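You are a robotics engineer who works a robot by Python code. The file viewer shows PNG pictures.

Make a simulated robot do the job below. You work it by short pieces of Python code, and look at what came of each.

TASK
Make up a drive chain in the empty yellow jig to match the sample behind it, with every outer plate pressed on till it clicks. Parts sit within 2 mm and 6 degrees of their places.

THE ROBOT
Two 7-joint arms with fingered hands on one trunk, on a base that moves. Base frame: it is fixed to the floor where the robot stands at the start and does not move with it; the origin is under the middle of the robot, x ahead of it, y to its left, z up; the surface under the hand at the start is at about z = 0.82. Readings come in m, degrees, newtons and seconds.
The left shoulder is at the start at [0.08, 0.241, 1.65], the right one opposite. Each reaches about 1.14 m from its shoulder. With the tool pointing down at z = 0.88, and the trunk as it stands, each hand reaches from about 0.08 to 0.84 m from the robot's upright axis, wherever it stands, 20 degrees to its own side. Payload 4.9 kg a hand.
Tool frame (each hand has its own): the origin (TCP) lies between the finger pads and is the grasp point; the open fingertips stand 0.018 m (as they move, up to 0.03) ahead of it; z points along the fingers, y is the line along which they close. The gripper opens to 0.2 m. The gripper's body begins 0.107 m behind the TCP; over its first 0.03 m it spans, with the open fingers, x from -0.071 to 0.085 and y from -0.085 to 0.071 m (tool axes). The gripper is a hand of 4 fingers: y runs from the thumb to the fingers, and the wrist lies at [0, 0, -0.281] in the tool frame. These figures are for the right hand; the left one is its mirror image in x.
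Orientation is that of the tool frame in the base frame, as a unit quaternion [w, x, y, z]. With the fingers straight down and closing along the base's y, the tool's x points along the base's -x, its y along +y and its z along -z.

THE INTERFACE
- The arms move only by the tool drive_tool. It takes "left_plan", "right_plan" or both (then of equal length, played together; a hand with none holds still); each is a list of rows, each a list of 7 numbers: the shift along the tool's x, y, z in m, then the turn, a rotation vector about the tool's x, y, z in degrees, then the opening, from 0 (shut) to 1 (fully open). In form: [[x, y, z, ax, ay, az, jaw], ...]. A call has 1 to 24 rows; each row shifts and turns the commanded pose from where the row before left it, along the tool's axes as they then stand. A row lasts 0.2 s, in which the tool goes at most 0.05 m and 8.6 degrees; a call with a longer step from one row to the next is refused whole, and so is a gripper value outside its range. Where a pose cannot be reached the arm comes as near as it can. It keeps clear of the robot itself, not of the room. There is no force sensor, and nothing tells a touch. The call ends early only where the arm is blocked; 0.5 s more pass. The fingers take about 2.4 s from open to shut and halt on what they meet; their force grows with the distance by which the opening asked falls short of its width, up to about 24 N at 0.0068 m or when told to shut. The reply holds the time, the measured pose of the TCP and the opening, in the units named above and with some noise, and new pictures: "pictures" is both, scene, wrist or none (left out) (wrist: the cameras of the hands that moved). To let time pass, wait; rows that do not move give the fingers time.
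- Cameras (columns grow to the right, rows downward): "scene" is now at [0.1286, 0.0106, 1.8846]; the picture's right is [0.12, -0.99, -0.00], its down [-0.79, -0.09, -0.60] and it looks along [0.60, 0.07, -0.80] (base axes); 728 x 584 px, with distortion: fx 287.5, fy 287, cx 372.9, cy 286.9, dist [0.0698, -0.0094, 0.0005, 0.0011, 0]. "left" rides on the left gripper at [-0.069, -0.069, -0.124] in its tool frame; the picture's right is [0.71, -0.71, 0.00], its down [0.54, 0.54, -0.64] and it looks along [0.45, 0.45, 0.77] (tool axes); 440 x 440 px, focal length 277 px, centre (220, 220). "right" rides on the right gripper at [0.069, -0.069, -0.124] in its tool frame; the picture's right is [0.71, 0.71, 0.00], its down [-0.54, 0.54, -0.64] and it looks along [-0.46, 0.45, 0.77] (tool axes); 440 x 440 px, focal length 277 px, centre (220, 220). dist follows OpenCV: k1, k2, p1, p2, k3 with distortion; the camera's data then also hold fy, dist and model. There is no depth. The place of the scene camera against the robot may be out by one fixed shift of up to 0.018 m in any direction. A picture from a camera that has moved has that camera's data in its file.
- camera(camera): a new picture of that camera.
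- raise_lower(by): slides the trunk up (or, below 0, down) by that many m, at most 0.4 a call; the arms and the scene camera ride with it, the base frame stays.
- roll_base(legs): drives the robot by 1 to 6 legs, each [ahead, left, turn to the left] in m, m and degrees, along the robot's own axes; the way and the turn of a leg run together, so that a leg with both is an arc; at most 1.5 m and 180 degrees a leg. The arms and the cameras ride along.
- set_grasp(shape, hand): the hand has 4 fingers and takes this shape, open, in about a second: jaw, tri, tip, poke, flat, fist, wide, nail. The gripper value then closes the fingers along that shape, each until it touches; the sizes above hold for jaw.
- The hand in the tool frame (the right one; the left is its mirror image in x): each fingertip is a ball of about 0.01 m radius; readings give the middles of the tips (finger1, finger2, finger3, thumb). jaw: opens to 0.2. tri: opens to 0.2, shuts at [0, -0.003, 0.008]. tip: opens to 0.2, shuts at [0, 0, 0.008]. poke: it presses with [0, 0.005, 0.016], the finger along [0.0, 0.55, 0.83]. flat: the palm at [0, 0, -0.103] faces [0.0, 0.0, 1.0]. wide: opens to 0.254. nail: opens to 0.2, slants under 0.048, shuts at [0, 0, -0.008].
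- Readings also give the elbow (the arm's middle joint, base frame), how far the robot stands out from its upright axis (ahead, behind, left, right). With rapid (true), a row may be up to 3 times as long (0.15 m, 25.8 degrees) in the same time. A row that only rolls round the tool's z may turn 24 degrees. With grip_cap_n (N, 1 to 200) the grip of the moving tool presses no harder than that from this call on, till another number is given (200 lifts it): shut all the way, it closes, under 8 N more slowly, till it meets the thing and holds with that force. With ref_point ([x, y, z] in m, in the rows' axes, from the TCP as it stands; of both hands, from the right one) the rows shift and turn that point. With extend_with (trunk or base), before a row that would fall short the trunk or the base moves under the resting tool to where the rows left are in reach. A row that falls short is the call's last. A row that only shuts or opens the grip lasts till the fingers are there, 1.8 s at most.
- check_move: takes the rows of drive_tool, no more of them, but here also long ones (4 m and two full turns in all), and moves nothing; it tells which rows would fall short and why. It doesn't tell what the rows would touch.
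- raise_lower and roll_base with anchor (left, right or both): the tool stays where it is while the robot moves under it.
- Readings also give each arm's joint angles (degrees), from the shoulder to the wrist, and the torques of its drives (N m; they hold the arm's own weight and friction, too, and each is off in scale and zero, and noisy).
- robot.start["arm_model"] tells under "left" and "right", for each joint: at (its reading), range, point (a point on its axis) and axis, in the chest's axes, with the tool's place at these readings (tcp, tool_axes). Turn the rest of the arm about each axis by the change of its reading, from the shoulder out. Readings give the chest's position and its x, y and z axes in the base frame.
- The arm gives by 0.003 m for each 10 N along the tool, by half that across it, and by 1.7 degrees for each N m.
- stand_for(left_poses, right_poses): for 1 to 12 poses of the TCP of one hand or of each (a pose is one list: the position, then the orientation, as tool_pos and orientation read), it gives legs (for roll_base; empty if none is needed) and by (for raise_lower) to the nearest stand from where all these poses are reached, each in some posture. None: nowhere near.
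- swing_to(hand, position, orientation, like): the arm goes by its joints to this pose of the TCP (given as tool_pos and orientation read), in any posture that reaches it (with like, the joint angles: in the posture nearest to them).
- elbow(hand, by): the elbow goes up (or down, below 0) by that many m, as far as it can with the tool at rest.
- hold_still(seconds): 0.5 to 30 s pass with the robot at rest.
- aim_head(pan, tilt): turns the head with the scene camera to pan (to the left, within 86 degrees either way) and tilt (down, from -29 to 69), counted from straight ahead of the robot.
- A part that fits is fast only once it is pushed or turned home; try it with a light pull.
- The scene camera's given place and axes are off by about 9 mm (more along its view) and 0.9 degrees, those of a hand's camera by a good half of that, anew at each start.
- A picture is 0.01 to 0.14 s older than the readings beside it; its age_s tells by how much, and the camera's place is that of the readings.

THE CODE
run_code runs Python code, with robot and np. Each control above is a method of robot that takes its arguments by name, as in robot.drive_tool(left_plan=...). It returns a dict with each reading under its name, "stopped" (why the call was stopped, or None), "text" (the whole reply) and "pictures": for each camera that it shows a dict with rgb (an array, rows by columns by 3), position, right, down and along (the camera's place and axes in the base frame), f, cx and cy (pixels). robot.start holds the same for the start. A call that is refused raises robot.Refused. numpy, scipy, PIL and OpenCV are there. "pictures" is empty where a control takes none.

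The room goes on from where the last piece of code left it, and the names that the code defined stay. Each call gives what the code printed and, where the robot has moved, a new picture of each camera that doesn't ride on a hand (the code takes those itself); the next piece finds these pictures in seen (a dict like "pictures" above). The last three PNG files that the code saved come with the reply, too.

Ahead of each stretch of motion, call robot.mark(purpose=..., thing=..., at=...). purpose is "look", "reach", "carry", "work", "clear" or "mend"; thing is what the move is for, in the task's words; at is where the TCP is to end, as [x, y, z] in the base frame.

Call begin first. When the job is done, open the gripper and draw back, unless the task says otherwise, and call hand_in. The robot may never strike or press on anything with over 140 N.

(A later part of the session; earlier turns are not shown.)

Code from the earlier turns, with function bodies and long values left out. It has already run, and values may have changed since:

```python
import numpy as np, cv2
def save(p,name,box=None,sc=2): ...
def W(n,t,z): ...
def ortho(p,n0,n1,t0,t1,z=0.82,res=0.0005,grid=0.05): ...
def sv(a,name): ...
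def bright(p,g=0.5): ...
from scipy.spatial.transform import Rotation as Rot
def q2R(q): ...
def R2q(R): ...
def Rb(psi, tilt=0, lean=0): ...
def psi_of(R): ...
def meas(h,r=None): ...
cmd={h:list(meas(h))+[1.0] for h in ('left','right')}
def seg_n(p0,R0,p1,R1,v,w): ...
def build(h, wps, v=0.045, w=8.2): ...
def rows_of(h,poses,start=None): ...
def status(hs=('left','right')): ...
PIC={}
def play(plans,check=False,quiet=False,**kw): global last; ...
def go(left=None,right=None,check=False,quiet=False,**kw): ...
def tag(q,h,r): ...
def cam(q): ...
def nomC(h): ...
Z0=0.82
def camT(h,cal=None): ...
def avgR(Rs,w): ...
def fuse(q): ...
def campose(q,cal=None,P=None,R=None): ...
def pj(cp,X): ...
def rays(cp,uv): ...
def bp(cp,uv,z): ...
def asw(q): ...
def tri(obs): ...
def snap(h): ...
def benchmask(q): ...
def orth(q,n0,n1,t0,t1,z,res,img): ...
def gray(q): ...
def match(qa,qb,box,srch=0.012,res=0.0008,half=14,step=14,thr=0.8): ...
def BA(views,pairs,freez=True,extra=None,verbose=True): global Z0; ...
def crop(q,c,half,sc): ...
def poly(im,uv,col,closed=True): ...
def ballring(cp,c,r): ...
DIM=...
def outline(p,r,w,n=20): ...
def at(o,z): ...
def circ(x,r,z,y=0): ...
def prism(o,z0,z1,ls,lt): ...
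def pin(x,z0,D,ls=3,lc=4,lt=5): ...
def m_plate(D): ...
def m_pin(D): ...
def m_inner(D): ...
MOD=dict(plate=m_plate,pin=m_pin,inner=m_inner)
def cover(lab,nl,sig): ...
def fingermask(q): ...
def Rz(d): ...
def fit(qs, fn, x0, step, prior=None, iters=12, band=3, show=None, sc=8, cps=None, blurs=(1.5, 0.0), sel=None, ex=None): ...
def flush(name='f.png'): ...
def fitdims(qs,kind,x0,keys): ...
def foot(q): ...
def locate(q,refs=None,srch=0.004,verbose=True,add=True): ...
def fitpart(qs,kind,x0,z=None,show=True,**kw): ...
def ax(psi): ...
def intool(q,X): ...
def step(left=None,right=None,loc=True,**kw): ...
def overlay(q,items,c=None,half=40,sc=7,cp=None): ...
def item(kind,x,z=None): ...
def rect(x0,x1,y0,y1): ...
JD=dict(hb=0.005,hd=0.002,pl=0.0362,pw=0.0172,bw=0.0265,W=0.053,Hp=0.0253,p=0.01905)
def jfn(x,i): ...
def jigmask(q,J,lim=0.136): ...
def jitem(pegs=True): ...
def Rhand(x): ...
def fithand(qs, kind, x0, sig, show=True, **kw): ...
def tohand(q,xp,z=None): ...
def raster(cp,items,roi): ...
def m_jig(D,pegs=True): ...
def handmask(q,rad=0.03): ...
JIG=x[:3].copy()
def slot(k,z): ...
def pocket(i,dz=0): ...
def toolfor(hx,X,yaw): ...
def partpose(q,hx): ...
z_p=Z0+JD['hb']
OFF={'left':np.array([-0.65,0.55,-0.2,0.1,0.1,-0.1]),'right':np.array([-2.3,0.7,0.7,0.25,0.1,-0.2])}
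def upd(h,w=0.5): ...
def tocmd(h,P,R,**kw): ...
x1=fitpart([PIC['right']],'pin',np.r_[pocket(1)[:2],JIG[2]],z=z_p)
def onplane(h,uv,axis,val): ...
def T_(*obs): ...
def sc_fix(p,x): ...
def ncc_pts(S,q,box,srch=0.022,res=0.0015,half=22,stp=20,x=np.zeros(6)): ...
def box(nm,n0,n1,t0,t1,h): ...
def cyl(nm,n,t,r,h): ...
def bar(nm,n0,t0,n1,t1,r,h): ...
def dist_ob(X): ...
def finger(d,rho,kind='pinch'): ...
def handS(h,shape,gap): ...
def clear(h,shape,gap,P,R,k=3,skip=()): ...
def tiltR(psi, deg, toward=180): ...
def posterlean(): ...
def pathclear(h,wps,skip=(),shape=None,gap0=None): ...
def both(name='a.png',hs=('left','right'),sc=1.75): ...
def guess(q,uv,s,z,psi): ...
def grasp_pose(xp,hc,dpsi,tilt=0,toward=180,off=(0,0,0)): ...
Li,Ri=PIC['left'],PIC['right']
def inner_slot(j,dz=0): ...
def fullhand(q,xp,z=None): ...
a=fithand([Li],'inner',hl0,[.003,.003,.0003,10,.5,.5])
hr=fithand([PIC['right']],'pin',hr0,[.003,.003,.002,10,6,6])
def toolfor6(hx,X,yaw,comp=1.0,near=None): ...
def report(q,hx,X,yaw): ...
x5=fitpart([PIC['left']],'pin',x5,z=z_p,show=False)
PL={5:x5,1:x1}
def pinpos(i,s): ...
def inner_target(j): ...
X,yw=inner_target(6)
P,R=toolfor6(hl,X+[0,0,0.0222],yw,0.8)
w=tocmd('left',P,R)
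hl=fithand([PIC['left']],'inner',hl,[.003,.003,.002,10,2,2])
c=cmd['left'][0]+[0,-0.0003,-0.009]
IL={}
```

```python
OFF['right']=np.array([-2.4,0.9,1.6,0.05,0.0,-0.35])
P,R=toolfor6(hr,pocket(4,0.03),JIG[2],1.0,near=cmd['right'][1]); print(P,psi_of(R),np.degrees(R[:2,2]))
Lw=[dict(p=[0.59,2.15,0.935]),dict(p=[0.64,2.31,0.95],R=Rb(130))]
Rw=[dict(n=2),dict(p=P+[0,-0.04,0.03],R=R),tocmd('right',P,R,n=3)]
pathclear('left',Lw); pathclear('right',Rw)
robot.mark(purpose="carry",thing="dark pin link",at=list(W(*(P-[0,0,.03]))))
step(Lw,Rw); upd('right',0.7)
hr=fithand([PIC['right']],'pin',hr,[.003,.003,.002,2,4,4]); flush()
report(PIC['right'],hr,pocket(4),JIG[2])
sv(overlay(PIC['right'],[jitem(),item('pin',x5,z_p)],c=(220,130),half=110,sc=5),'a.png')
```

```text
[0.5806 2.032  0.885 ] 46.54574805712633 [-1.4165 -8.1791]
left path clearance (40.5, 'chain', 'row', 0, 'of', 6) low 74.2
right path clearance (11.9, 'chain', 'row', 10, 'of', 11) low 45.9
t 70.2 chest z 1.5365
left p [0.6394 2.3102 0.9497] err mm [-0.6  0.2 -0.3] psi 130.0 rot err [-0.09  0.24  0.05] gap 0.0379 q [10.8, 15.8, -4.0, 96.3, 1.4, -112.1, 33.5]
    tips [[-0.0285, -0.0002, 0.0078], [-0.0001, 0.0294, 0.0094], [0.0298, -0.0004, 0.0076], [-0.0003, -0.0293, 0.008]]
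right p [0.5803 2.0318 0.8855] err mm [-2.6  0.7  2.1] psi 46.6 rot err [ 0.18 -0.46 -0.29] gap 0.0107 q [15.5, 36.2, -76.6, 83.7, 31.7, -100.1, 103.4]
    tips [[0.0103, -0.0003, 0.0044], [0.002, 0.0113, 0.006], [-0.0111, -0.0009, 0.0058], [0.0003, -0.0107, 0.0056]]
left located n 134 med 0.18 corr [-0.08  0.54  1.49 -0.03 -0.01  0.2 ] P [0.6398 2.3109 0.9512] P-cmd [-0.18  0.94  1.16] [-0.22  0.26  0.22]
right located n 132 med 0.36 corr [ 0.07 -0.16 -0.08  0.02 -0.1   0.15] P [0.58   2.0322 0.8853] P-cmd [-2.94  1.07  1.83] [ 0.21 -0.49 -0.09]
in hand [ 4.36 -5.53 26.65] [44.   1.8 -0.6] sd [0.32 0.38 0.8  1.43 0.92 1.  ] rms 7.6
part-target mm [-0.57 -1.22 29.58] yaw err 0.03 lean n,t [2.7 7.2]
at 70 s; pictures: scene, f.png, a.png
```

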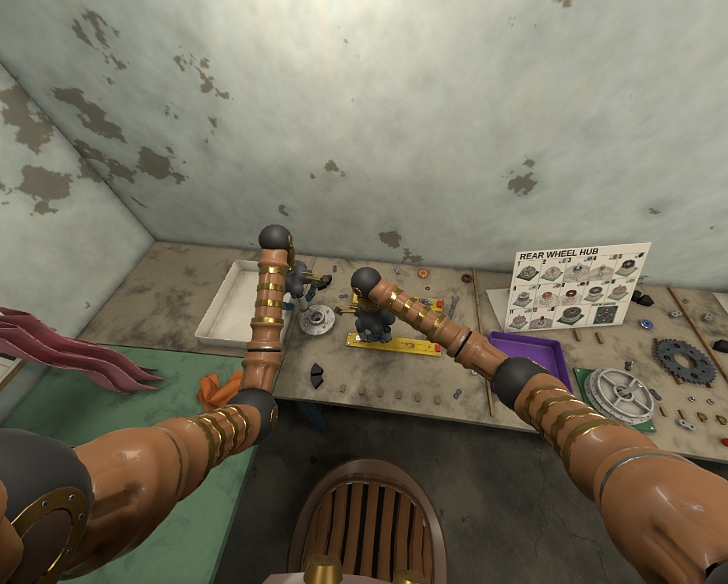

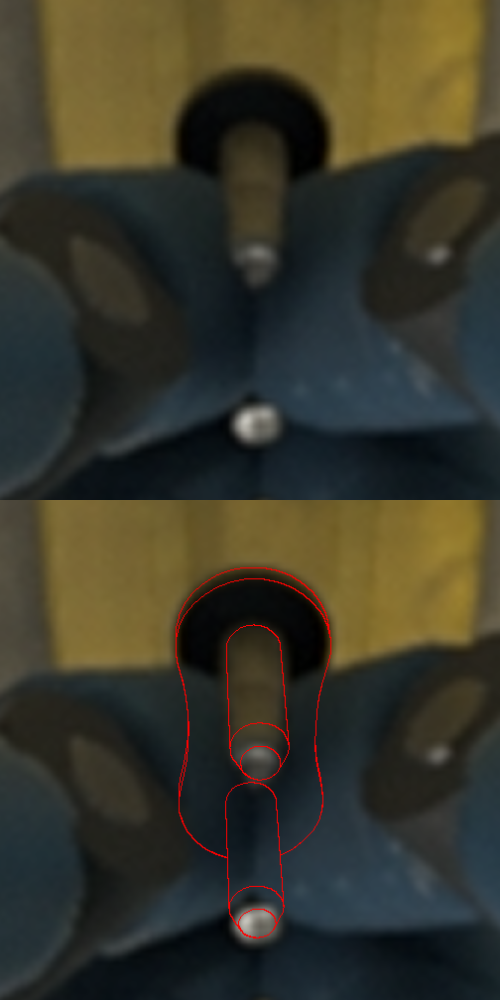

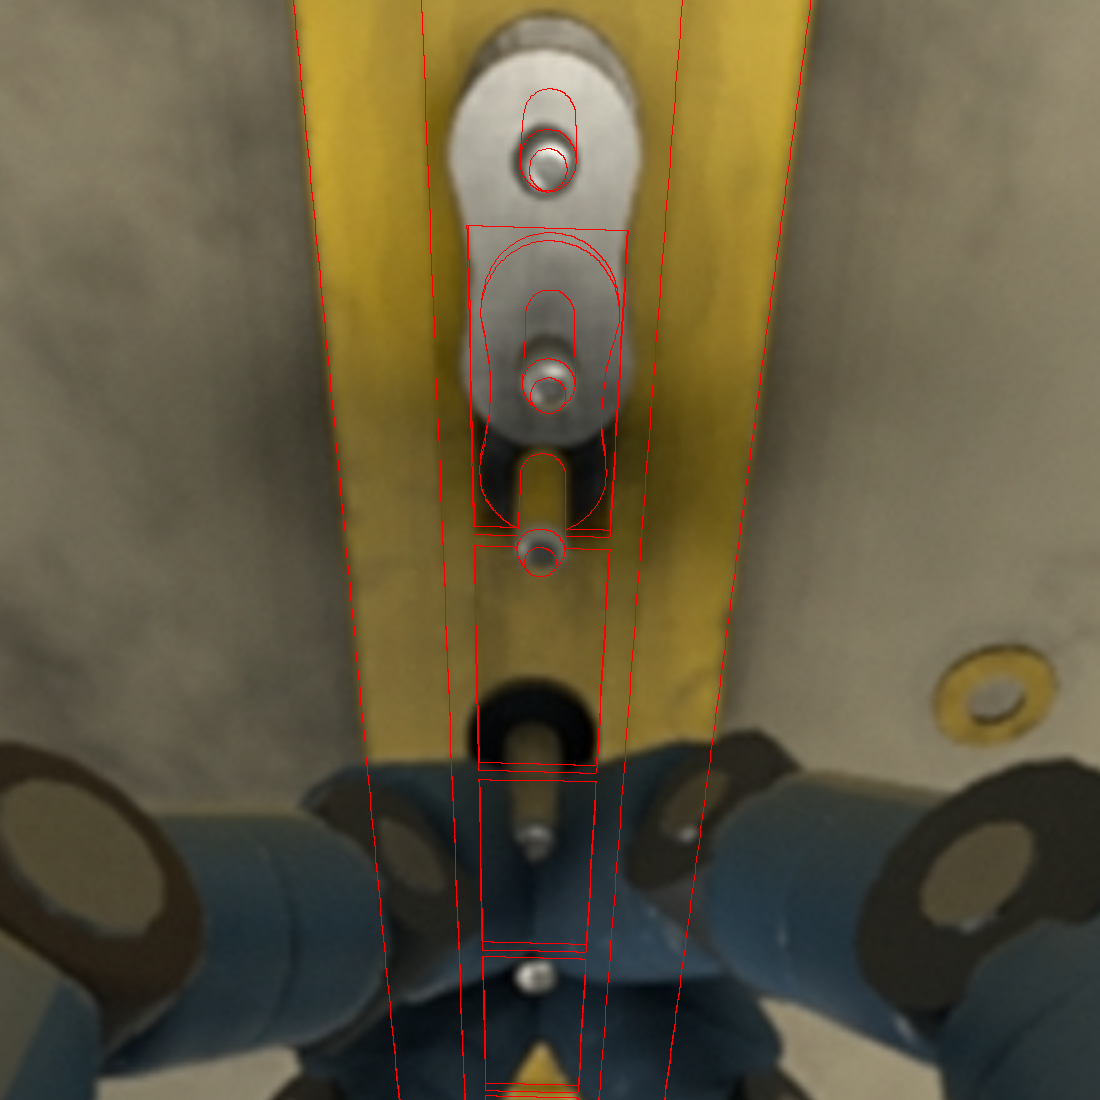

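```python
P,R=toolfor6(hr,pocket(4,0.0045),JIG[2],0.5,near=cmd['right'][1])
w=tocmd('right',P,R)
step(right=[dict(p=w['p']+[0,0,0.015],R=w['R'],n=2),dict(p=w['p'],n=2)]); upd('right',0.6)
hr=fithand([PIC['right']],'pin',hr,[.003,.003,.002,1,2,2]); flush()
report(PIC['right'],hr,pocket(4),JIG[2])
sv(overlay(PIC['right'],[jitem(),item('pin',x5,z_p),(m_pin(DIM),pocket(4),Rz(JIG[2]))],c=(216,170),half=60,sc=8),'a.png')
```

```text
t 71.4 chest z 1.5365
right p [0.58   2.0287 0.8604] err mm [-2.6 -0.1  2.6] psi 46.3 rot err [-0.51 -0.15 -0.39] gap 0.0107 q [22.1, 32.1, -78.7, 85.8, 30.2, -92.7, 99.8]
    tips [[0.0103, -0.0003, 0.0044], [0.002, 0.0113, 0.006], [-0.0111, -0.0009, 0.0058], [0.0003, -0.0107, 0.0056]]
right located n 179 med 0.28 corr [ 0.04  0.56 -0.7   0.04 -0.13  0.1 ] P [0.5797 2.0302 0.8596] P-cmd [-2.79  1.42  1.87] [-0.41 -0.3  -0.2 ]
in hand [ 3.9  -5.31 27.17] [43.9  0.9 -1.2] sd [0.53 0.52 1.2  0.96 0.9  0.8 ] rms 6.7
part-target mm [-0.18 -0.36  4.03] yaw err -0.20 lean n,t [0.7 1.2]
at 71 s; pictures: scene, f.png, a.png
```

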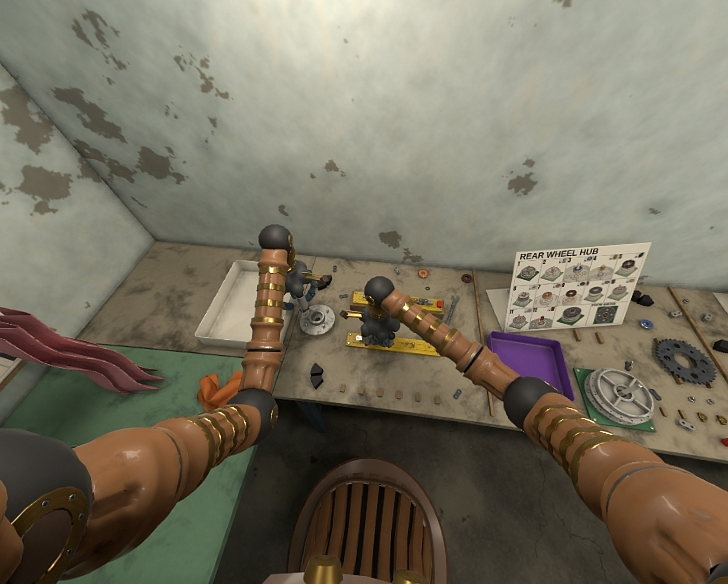

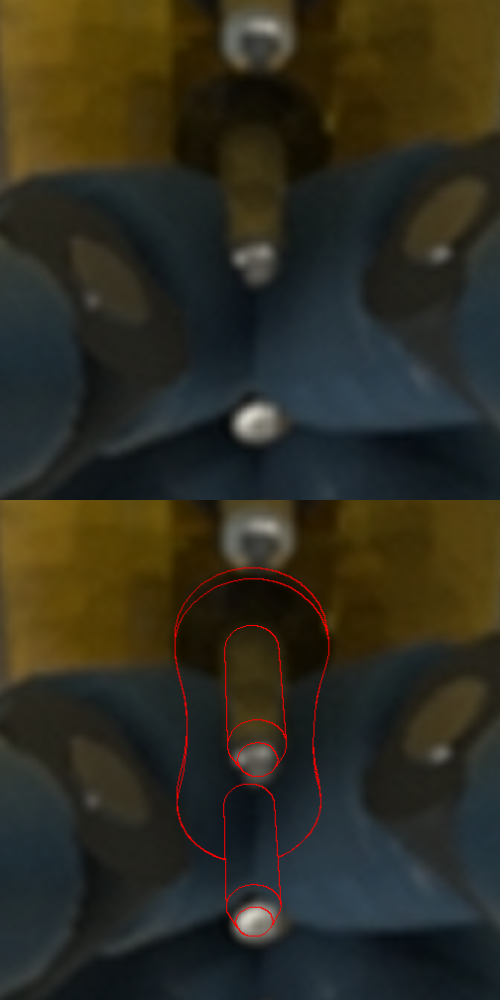

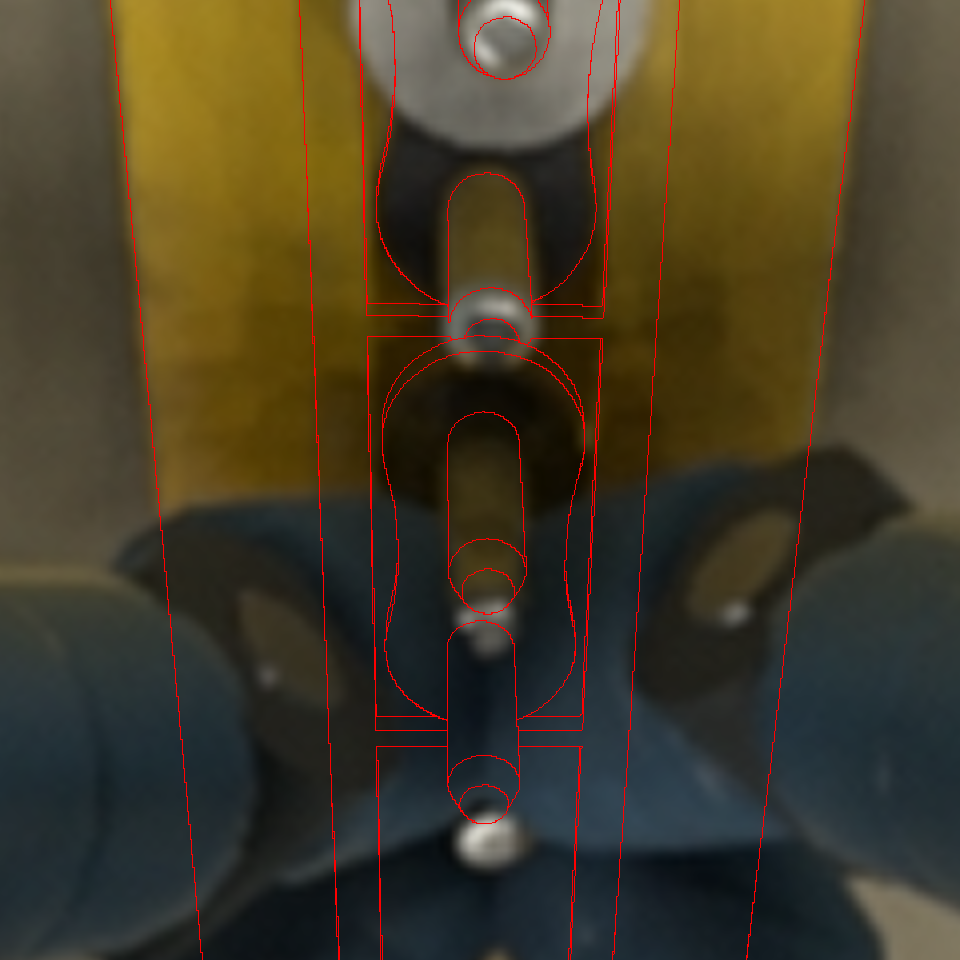

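```python
c=cmd['right'][0]
step(right=dict(p=c+[0,0.0001,-0.0052],n=3))
hr=fithand([PIC['right']],'pin',hr,[.003,.003,.002,1,2,2]); flush()
report(PIC['right'],hr,pocket(4),JIG[2])
q=PIC['right']; qq=dict(q); qq['rgb']=bright(q,0.6)['rgb']
sv(np.hstack([overlay(qq,[jitem(),item('pin',x5,z_p),(m_pin(DIM),pocket(4),Rz(JIG[2]))],c=(216,180),half=50,sc=7),crop(qq,(216,180),50,7)[0]]),'a.png')
```

```text
t 72.2 chest z 1.5365
right p [0.5798 2.0281 0.855 ] err mm [-2.8 -0.8  2.4] psi 46.3 rot err [-0.51 -0.15 -0.39] gap 0.0108 q [22.1, 31.9, -78.8, 85.3, 29.9, -92.2, 99.6]
    tips [[0.0103, -0.0003, 0.0044], [0.0009, 0.0108, 0.0061], [-0.0111, -0.0009, 0.0058], [0.0003, -0.0107, 0.0056]]
right located n 237 med 0.30 corr [-0.01  1.42 -0.11  0.09 -0.1   0.16] P [0.5789 2.0297 0.8549] P-cmd [-3.61  0.84  2.33] [-0.44 -0.24 -0.24]
in hand [ 4.12 -5.14 27.55] [42.6  0.4  0.4] sd [0.37 0.41 0.99 0.7  0.81 0.76] rms 9.1
part-target mm [-0.74 -0.82 -1.09] yaw err -1.50 lean n,t [-0.8  0.4]
at 72 s; pictures: scene, f.png, a.png
```

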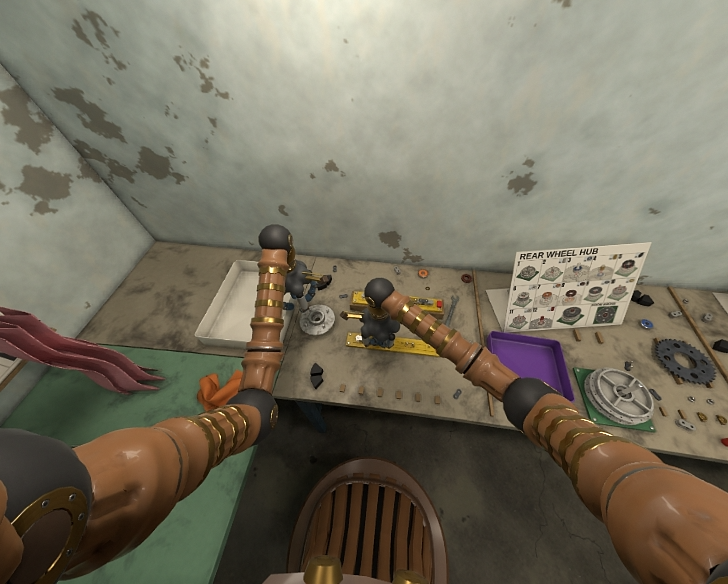

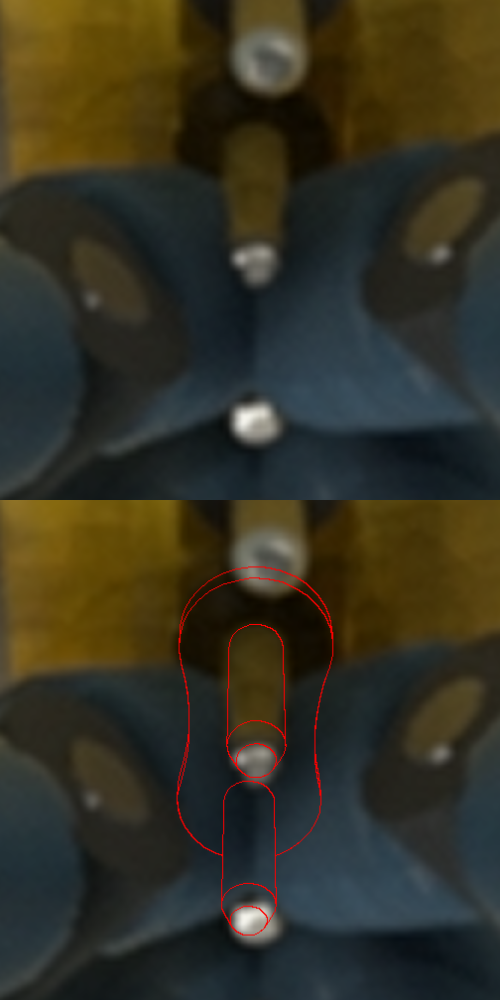

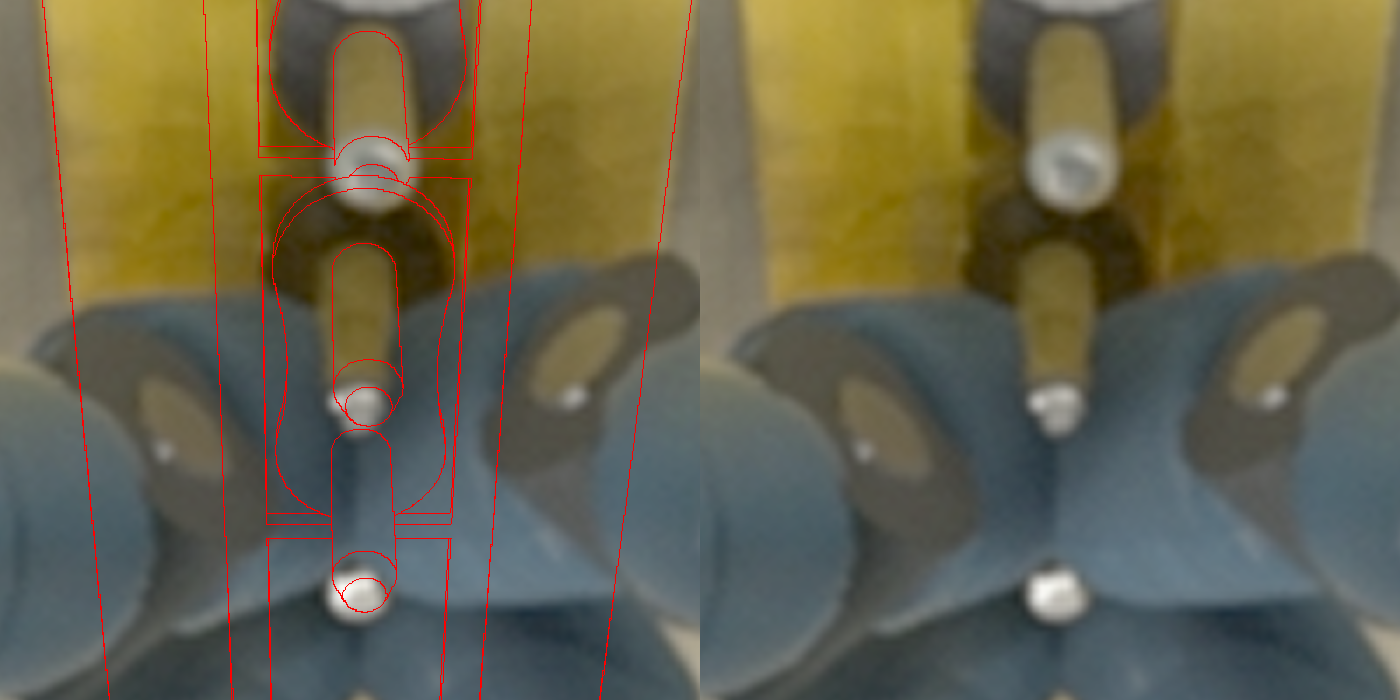

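```python
c=cmd['right'][0]+[0.0007,0.0003,-0.0006]
go(right=dict(p=c),quiet=True)
robot.mark(purpose="clear",thing="dark pin link",at=list(W(*(c+[0,0,0.04]))))
step(right=[dict(g=0.17),dict(p=c+[0,0,0.04],n=3)])
def checkpin(h,i):
    q=PIC[h]; x=fitpart([q],'pin',np.r_[pocket(i)[:2],JIG[2]],z=z_p); flush(); PL[i]=x
    print('off mm',(x[:2]-pocket(i)[:2])*1e3,'yaw',x[2]-JIG[2])
    c=pj(campose(q),pocket(i)+[0,0,.008]); qq=bright(q,0.75)
    sv(np.hstack([overlay(qq,[jitem(),(m_pin(DIM),pocket(i),Rz(JIG[2]))],c=c,half=45,sc=8),crop(qq,c,45,8)[0]]),'a.png')
checkpin('right',4)
```

```text
t 74.9 chest z 1.5362
right p [0.579  2.028  0.8946] err mm [-4.2 -1.1  2.6] psi 46.4 rot err [-0.43 -0.23 -0.28] gap 0.0352 q [22.8, 33.0, -78.1, 90.1, 31.1, -96.8, 100.9]
    tips [[0.0271, 0.0005, 0.0076], [0.0003, 0.0255, 0.0081], [-0.0259, -0.0005, 0.0078], [-0.0004, -0.0264, 0.0081]]
right located n 230 med 0.33 corr [ 0.11  0.96 -0.25 -0.   -0.16  0.1 ] P [0.5793 2.0302 0.8946] P-cmd [-3.97  1.    2.66] [-0.43 -0.39 -0.22]
pin [ 0.5774  2.0372 94.1655] sd [0.09 0.08 0.49] rms 11.1
off mm [-1.7938  0.6387] yaw 3.623813373806442
at 75 s; pictures: scene, f.png, a.png
```

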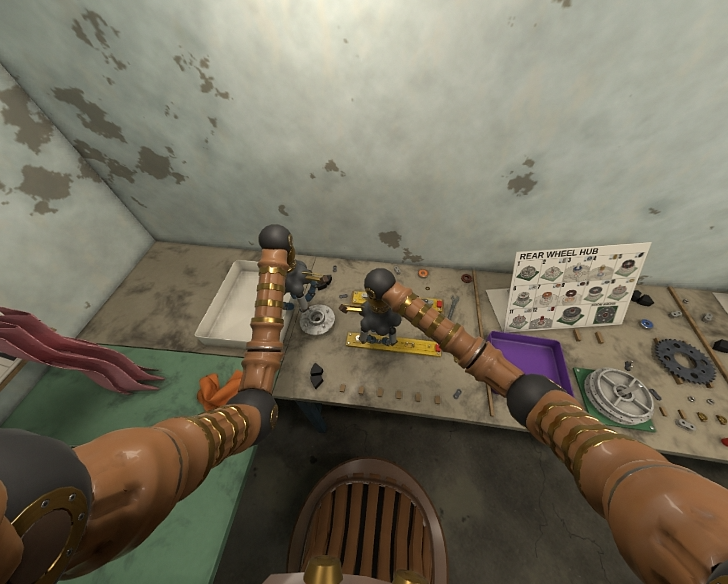

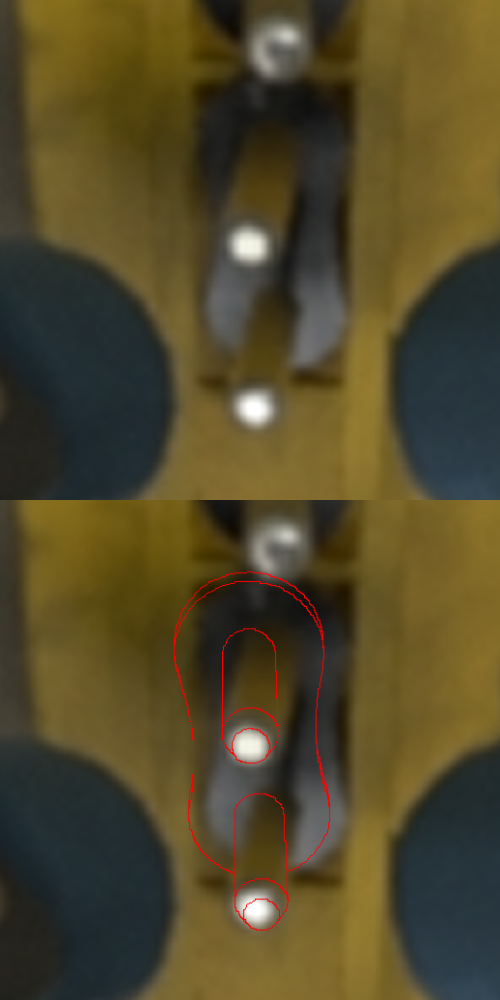

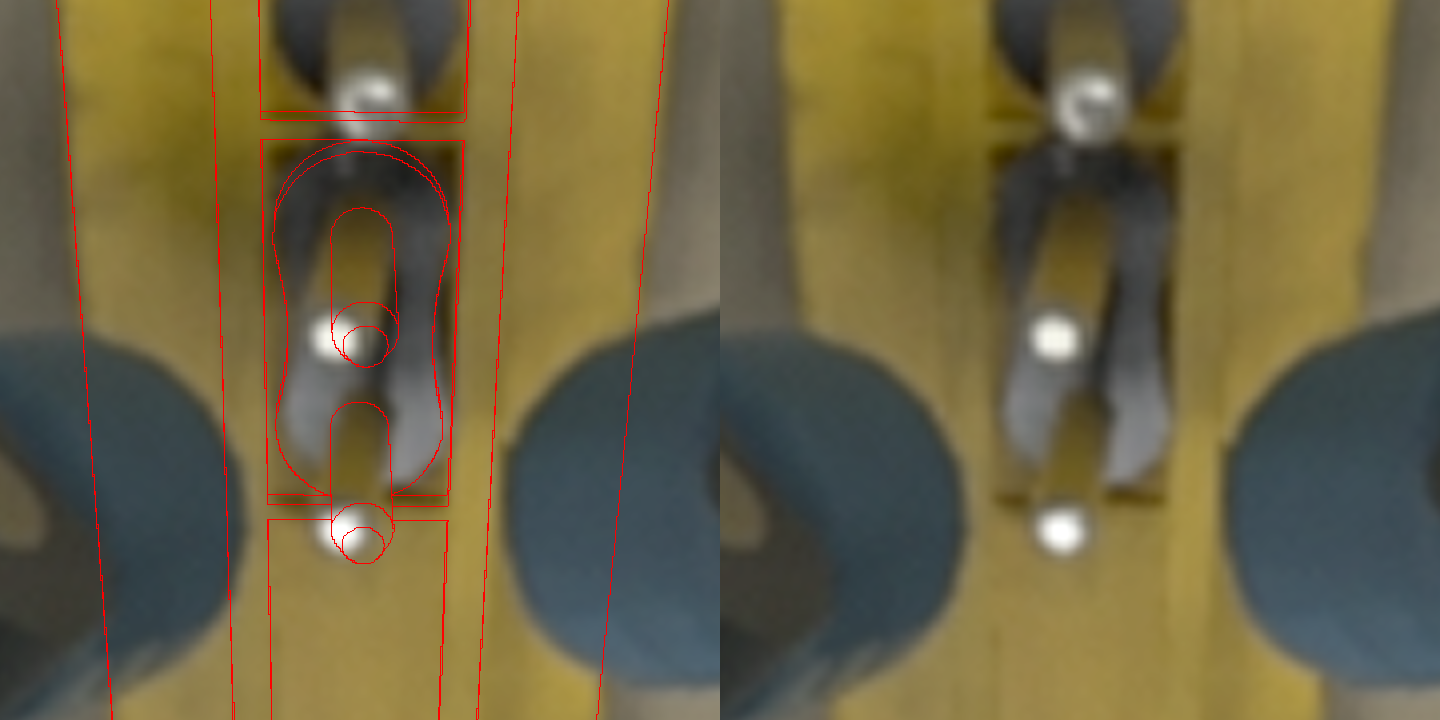

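```python
def fit6(qs,kind,x0,sig,show=True,**kw):
    sh=MOD[kind](DIM); x0=np.array(x0,float)
    fn=lambda x,i:[(sh,x[:3],Rot.from_rotvec(np.radians([-x[5],x[4],0])).as_matrix()@Rz(x[3]))]
    x,sd,rms=fit(qs,fn,x0,[2e-4]*3+[0.8]*3,prior=lambda x:(x-x0)/sig,show=show,**kw)
    print(kind,x[:3],'yaw, lean n,t',x[3:].round(1),'sd',(sd*[1e3,1e3,1e3,1,1,1]).round(2),'rms %.1f'%rms); return x
x=fit6([PIC['right']],'pin',np.r_[pocket(4,0.001),JIG[2],-6,0],[.002,.002,.0005,4,4,3],blurs=(0.8,0)); flush(); print((x[:3]-pocket(4))*1e3)
```

```text
pin [0.5799 2.0389 0.8288] yaw, lean n,t [92.2 -7.4 -3.1] sd [0.12 0.27 0.36 0.26 0.34 0.44] rms 9.6
[0.7934 2.2841 0.4422]
at 75 s; pictures: f.png
```

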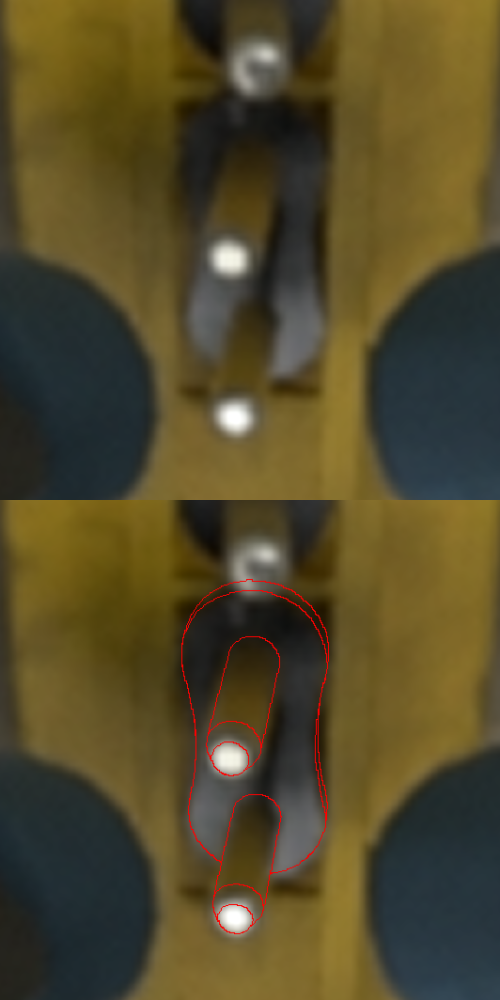

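```python
upd('right',0.5)
CEN={'right':np.array([-0.0003,0.0002,0.008]),'left':np.array([0.0014,0.0014,0.008])}
R=Rb(JIG[2]-45); P=pocket(4,0.0135)+[-0.0003,-0.0002,0]-R@CEN['right']
robot.mark(purpose="mend",thing="dark pin link",at=list(W(*P)))
step(right=[tocmd('right',P,R,n=4),dict(g=0.06)],grip_cap_n=3)
q=PIC['right']
x=fit6([q],'pin',np.r_[pocket(4,0.0005),JIG[2],0,0],[.002,.002,.0007,3,4,3],blurs=(0.8,0)); flush(); print((x[:3]-pocket(4))*1e3, (q['P']-P)*1e3)
qq=bright(q,0.6); c=pj(campose(q),pocket(4)+[0,0,.008])
sv(np.hstack([overlay(qq,[jitem(),(m_pin(DIM),pocket(4),Rz(JIG[2]))],c=c,half=45,sc=8),crop(qq,c,45,8)[0]]),'a.png')
```

```text
t 76.8 chest z 1.5367
right p [0.5797 2.0345 0.8506] err mm [-2.6 -1.1  3. ] psi 45.8 rot err [ 0.03 -0.04  0.08] gap 0.031 q [21.2, 31.9, -77.8, 83.8, 31.3, -90.9, 99.6]
    tips [[0.024, 0.0021, 0.0081], [-0.0004, 0.0207, 0.0063], [-0.0217, -0.0003, 0.0064], [-0.0002, -0.0234, 0.0064]]
right located n 94 med 0.39 corr [ 0.15  0.94 -0.88 -0.03 -0.03  0.12] P [0.5799 2.0365 0.8496] P-cmd [-2.43  0.95  2.03] [-0.09 -0.08  0.13]
pin [0.5804 2.0393 0.8293] yaw, lean n,t [92.1 -8.3 -3. ] sd [0.1  0.28 0.32 0.25 0.31 0.35] rms 13.1
[1.217  2.7342 1.0128] [ 0.9459 -0.1763 -0.2118]
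at 77 s; pictures: scene, f.png, a.png
```

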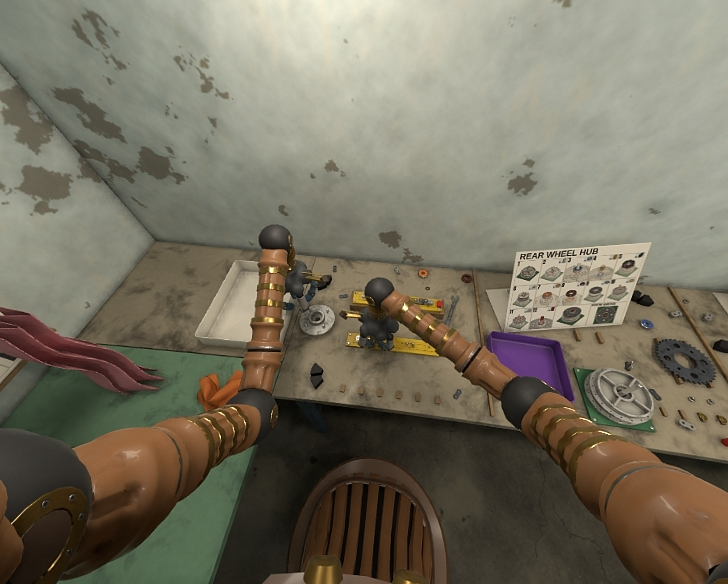

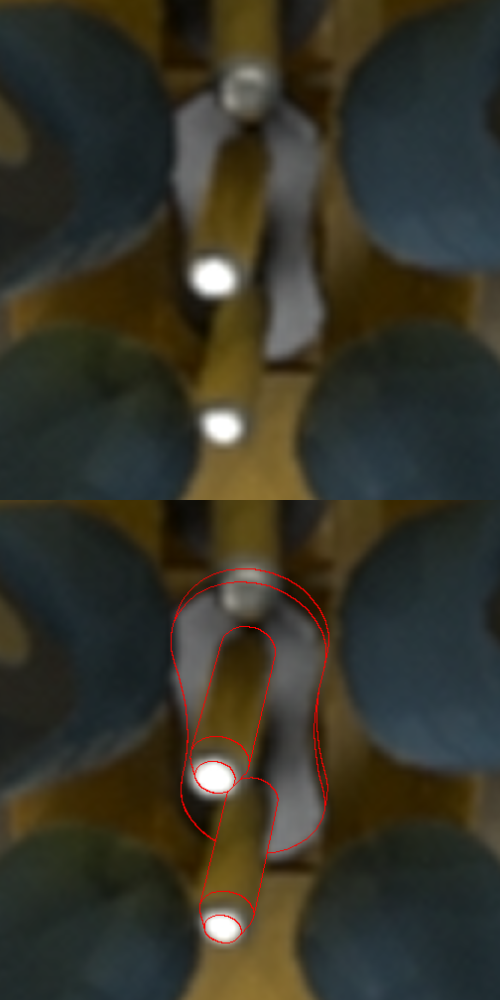

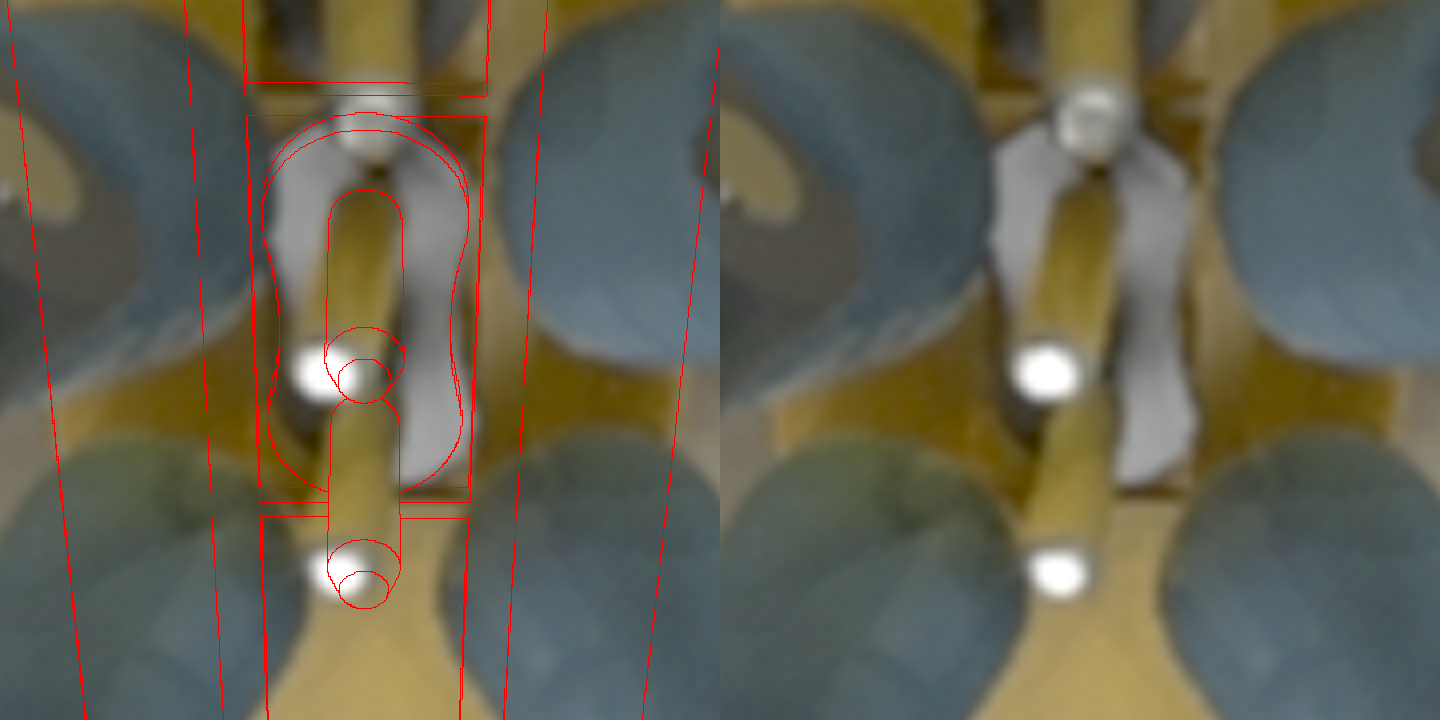

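```python
c=cmd['right'][0]+[-0.001,0,0]
step(right=[dict(p=c,n=2),dict(n=3)])
def lookpin(h,i):
    q=PIC[h]
    x=fit6([q],'pin',np.r_[pocket(i,0.0005),JIG[2],0,0],[.002,.002,.0007,3,4,3],blurs=(0.8,0),show=False); print((x[:3]-pocket(i))*1e3)
    qq=bright(q,0.6); c=pj(campose(q),pocket(i)+[0,0,.008])
    sv(np.hstack([overlay(qq,[jitem(),(m_pin(DIM),pocket(i),Rz(JIG[2]))],c=c,half=45,sc=8),crop(qq,c,45,8)[0]]),'a.png'); return x
lookpin('right',4); print((PIC['right']['P']-P)*1e3)
```

```text
t 77.9 chest z 1.5368
right p [0.5799 2.0349 0.8495] err mm [-1.4 -0.7  1.9] psi 45.7 rot err [-0.05 -0.12 -0.04] gap 0.0313 q [21.1, 31.9, -77.9, 83.9, 31.2, -90.9, 99.7]
    tips [[0.024, 0.0021, 0.0081], [0.0002, 0.0219, 0.0066], [-0.0217, -0.0003, 0.0064], [-0.0002, -0.0234, 0.0064]]
right located n 120 med 0.30 corr [ 0.51  0.56 -0.    0.01 -0.05  0.07] P [0.5794 2.0368 0.8497] P-cmd [-1.92  1.23  2.14] [-0.08 -0.16  0.05]
pin [0.5803 2.0394 0.8294] yaw, lean n,t [91.9 -8.  -3.3] sd [0.09 0.28 0.29 0.26 0.29 0.41] rms 13.3
[1.1708 2.7946 1.0376]
[ 0.4579  0.0979 -0.1047]
at 78 s; pictures: scene, a.png
```

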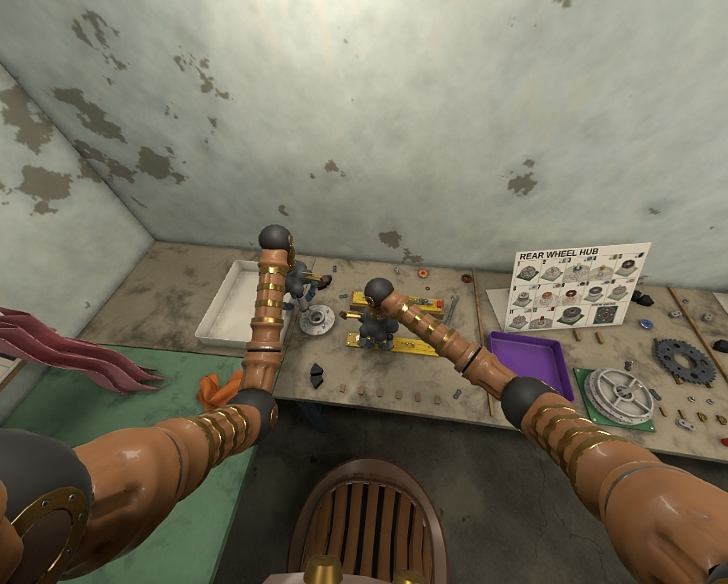

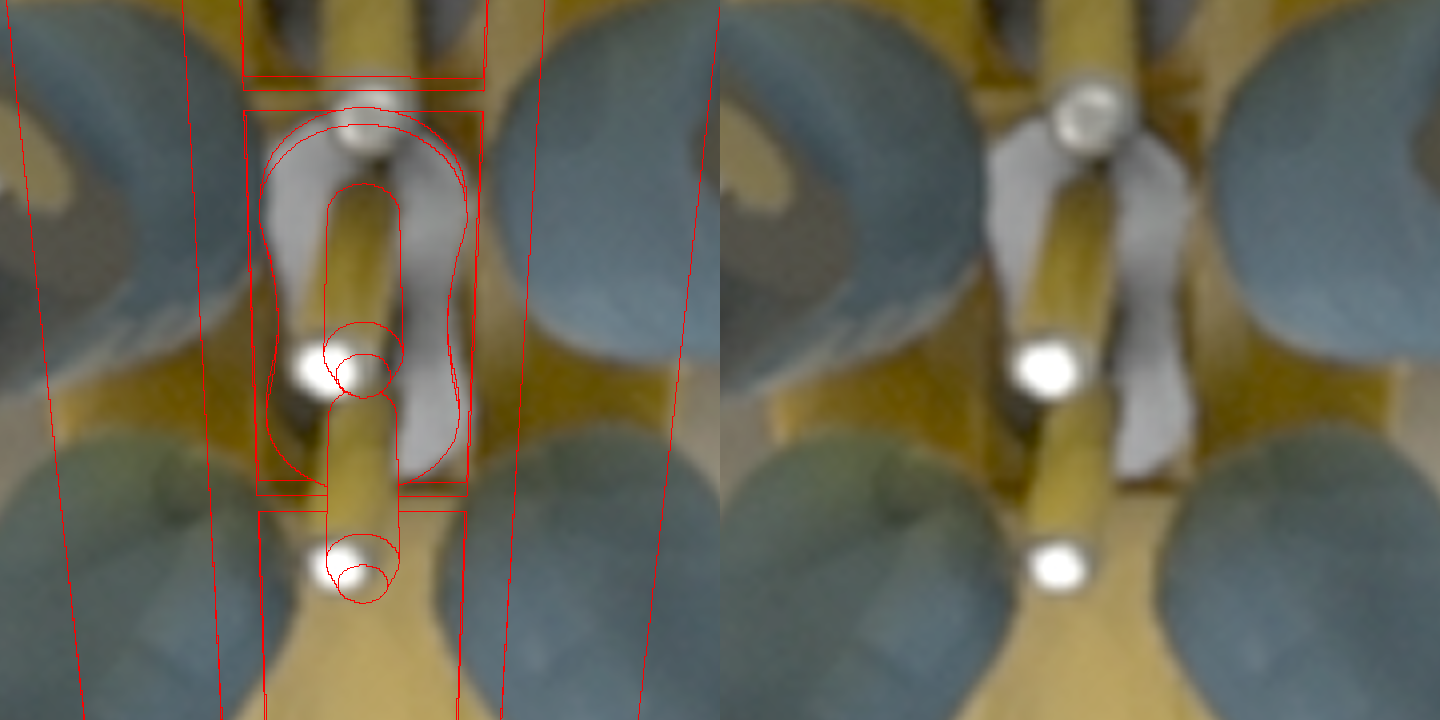

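```python
c=cmd['right'][0]+[-0.0003,0,0.0035]
step(right=[dict(p=c,n=2),dict(n=3)],grip_cap_n=4)
lookpin('right',4); print((PIC['right']['P']-P)*1e3)
```

```text
t 81.8 chest z 1.5368
right p [0.5783 2.034  0.854 ] err mm [-2.7 -1.6  2.9] psi 45.8 rot err [-0.05 -0.12  0.08] gap 0.0175 q [21.3, 31.8, -77.8, 84.4, 31.2, -91.4, 99.7]
    tips [[0.0175, 0.0014, 0.0087], [0.0, 0.0174, 0.0069], [-0.0171, -0.0004, 0.0072], [-0.0007, -0.0167, 0.0063]]
right located n 209 med 0.39 corr [ 0.21  0.88 -0.28  0.05 -0.    0.02] P [0.578  2.0369 0.8531] P-cmd [-2.96  1.34  2.06] [-0.05 -0.13  0.07]
pin [0.5786 2.0387 0.829 ] yaw, lean n,t [90.7 -2.  -3. ] sd [0.28 0.36 0.38 0.29 0.74 0.37] rms 11.6
[-0.5767  2.1037  0.6991]
[-0.8821  0.2117  3.3183]
at 82 s; pictures: scene, a.png
```

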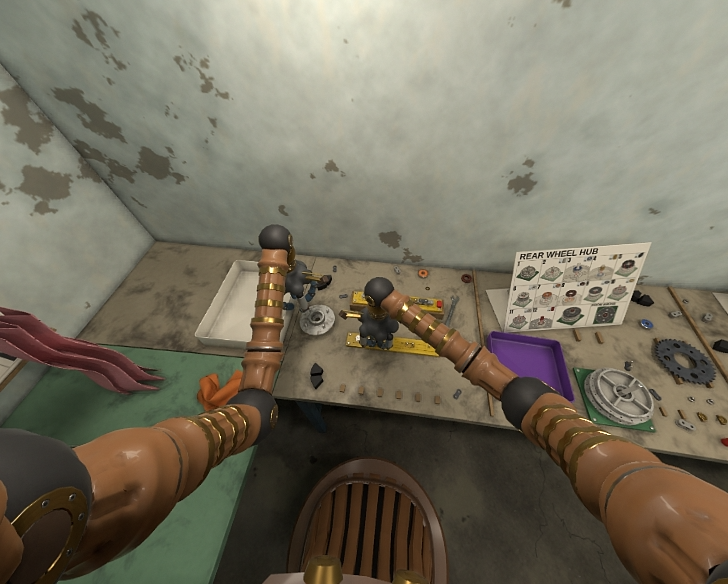

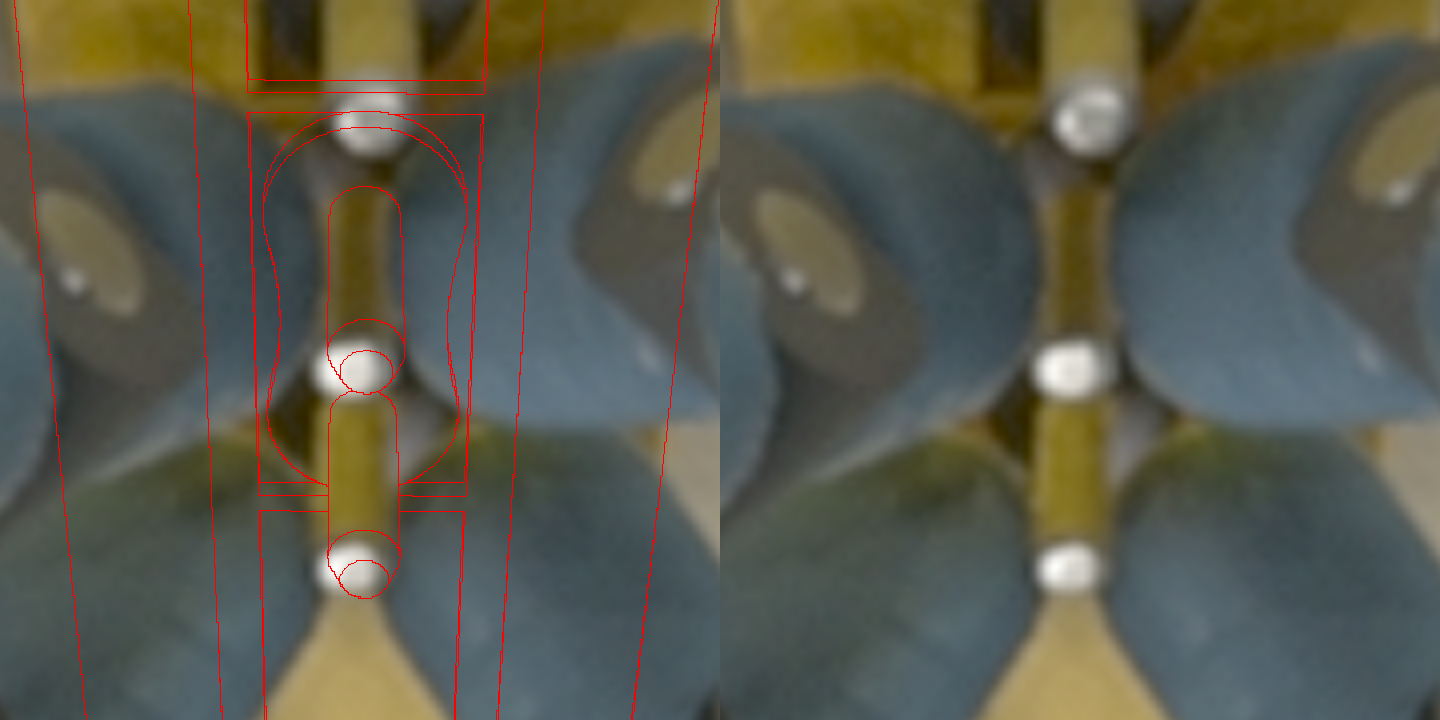

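```python
step(right=dict(g=0.17))
lookpin('right',4)
```

```text
t 82.7 chest z 1.5368
right p [0.5785 2.0336 0.8542] err mm [-2.6 -2.   3.1] psi 45.8 rot err [-0.05 -0.12  0.08] gap 0.0336 q [21.3, 31.9, -77.8, 84.4, 31.2, -91.4, 99.7]
    tips [[0.0259, 0.0004, 0.008], [-0.0004, 0.0259, 0.0087], [-0.0262, -0.0002, 0.0077], [-0.0001, -0.0271, 0.0078]]
right located n 188 med 0.38 corr [ 0.23  0.8  -0.44  0.03  0.06  0.02] P [0.5782 2.0365 0.8532] P-cmd [-2.77  0.89  2.1 ] [-0.06 -0.06  0.08]
pin [0.5793 2.0362 0.8289] yaw, lean n,t [91.2 -1.2  1.3] sd [0.15 0.41 0.47 0.46 0.51 0.55] rms 10.6
[ 0.1643 -0.3991  0.5502]
at 83 s; pictures: scene, a.png
```

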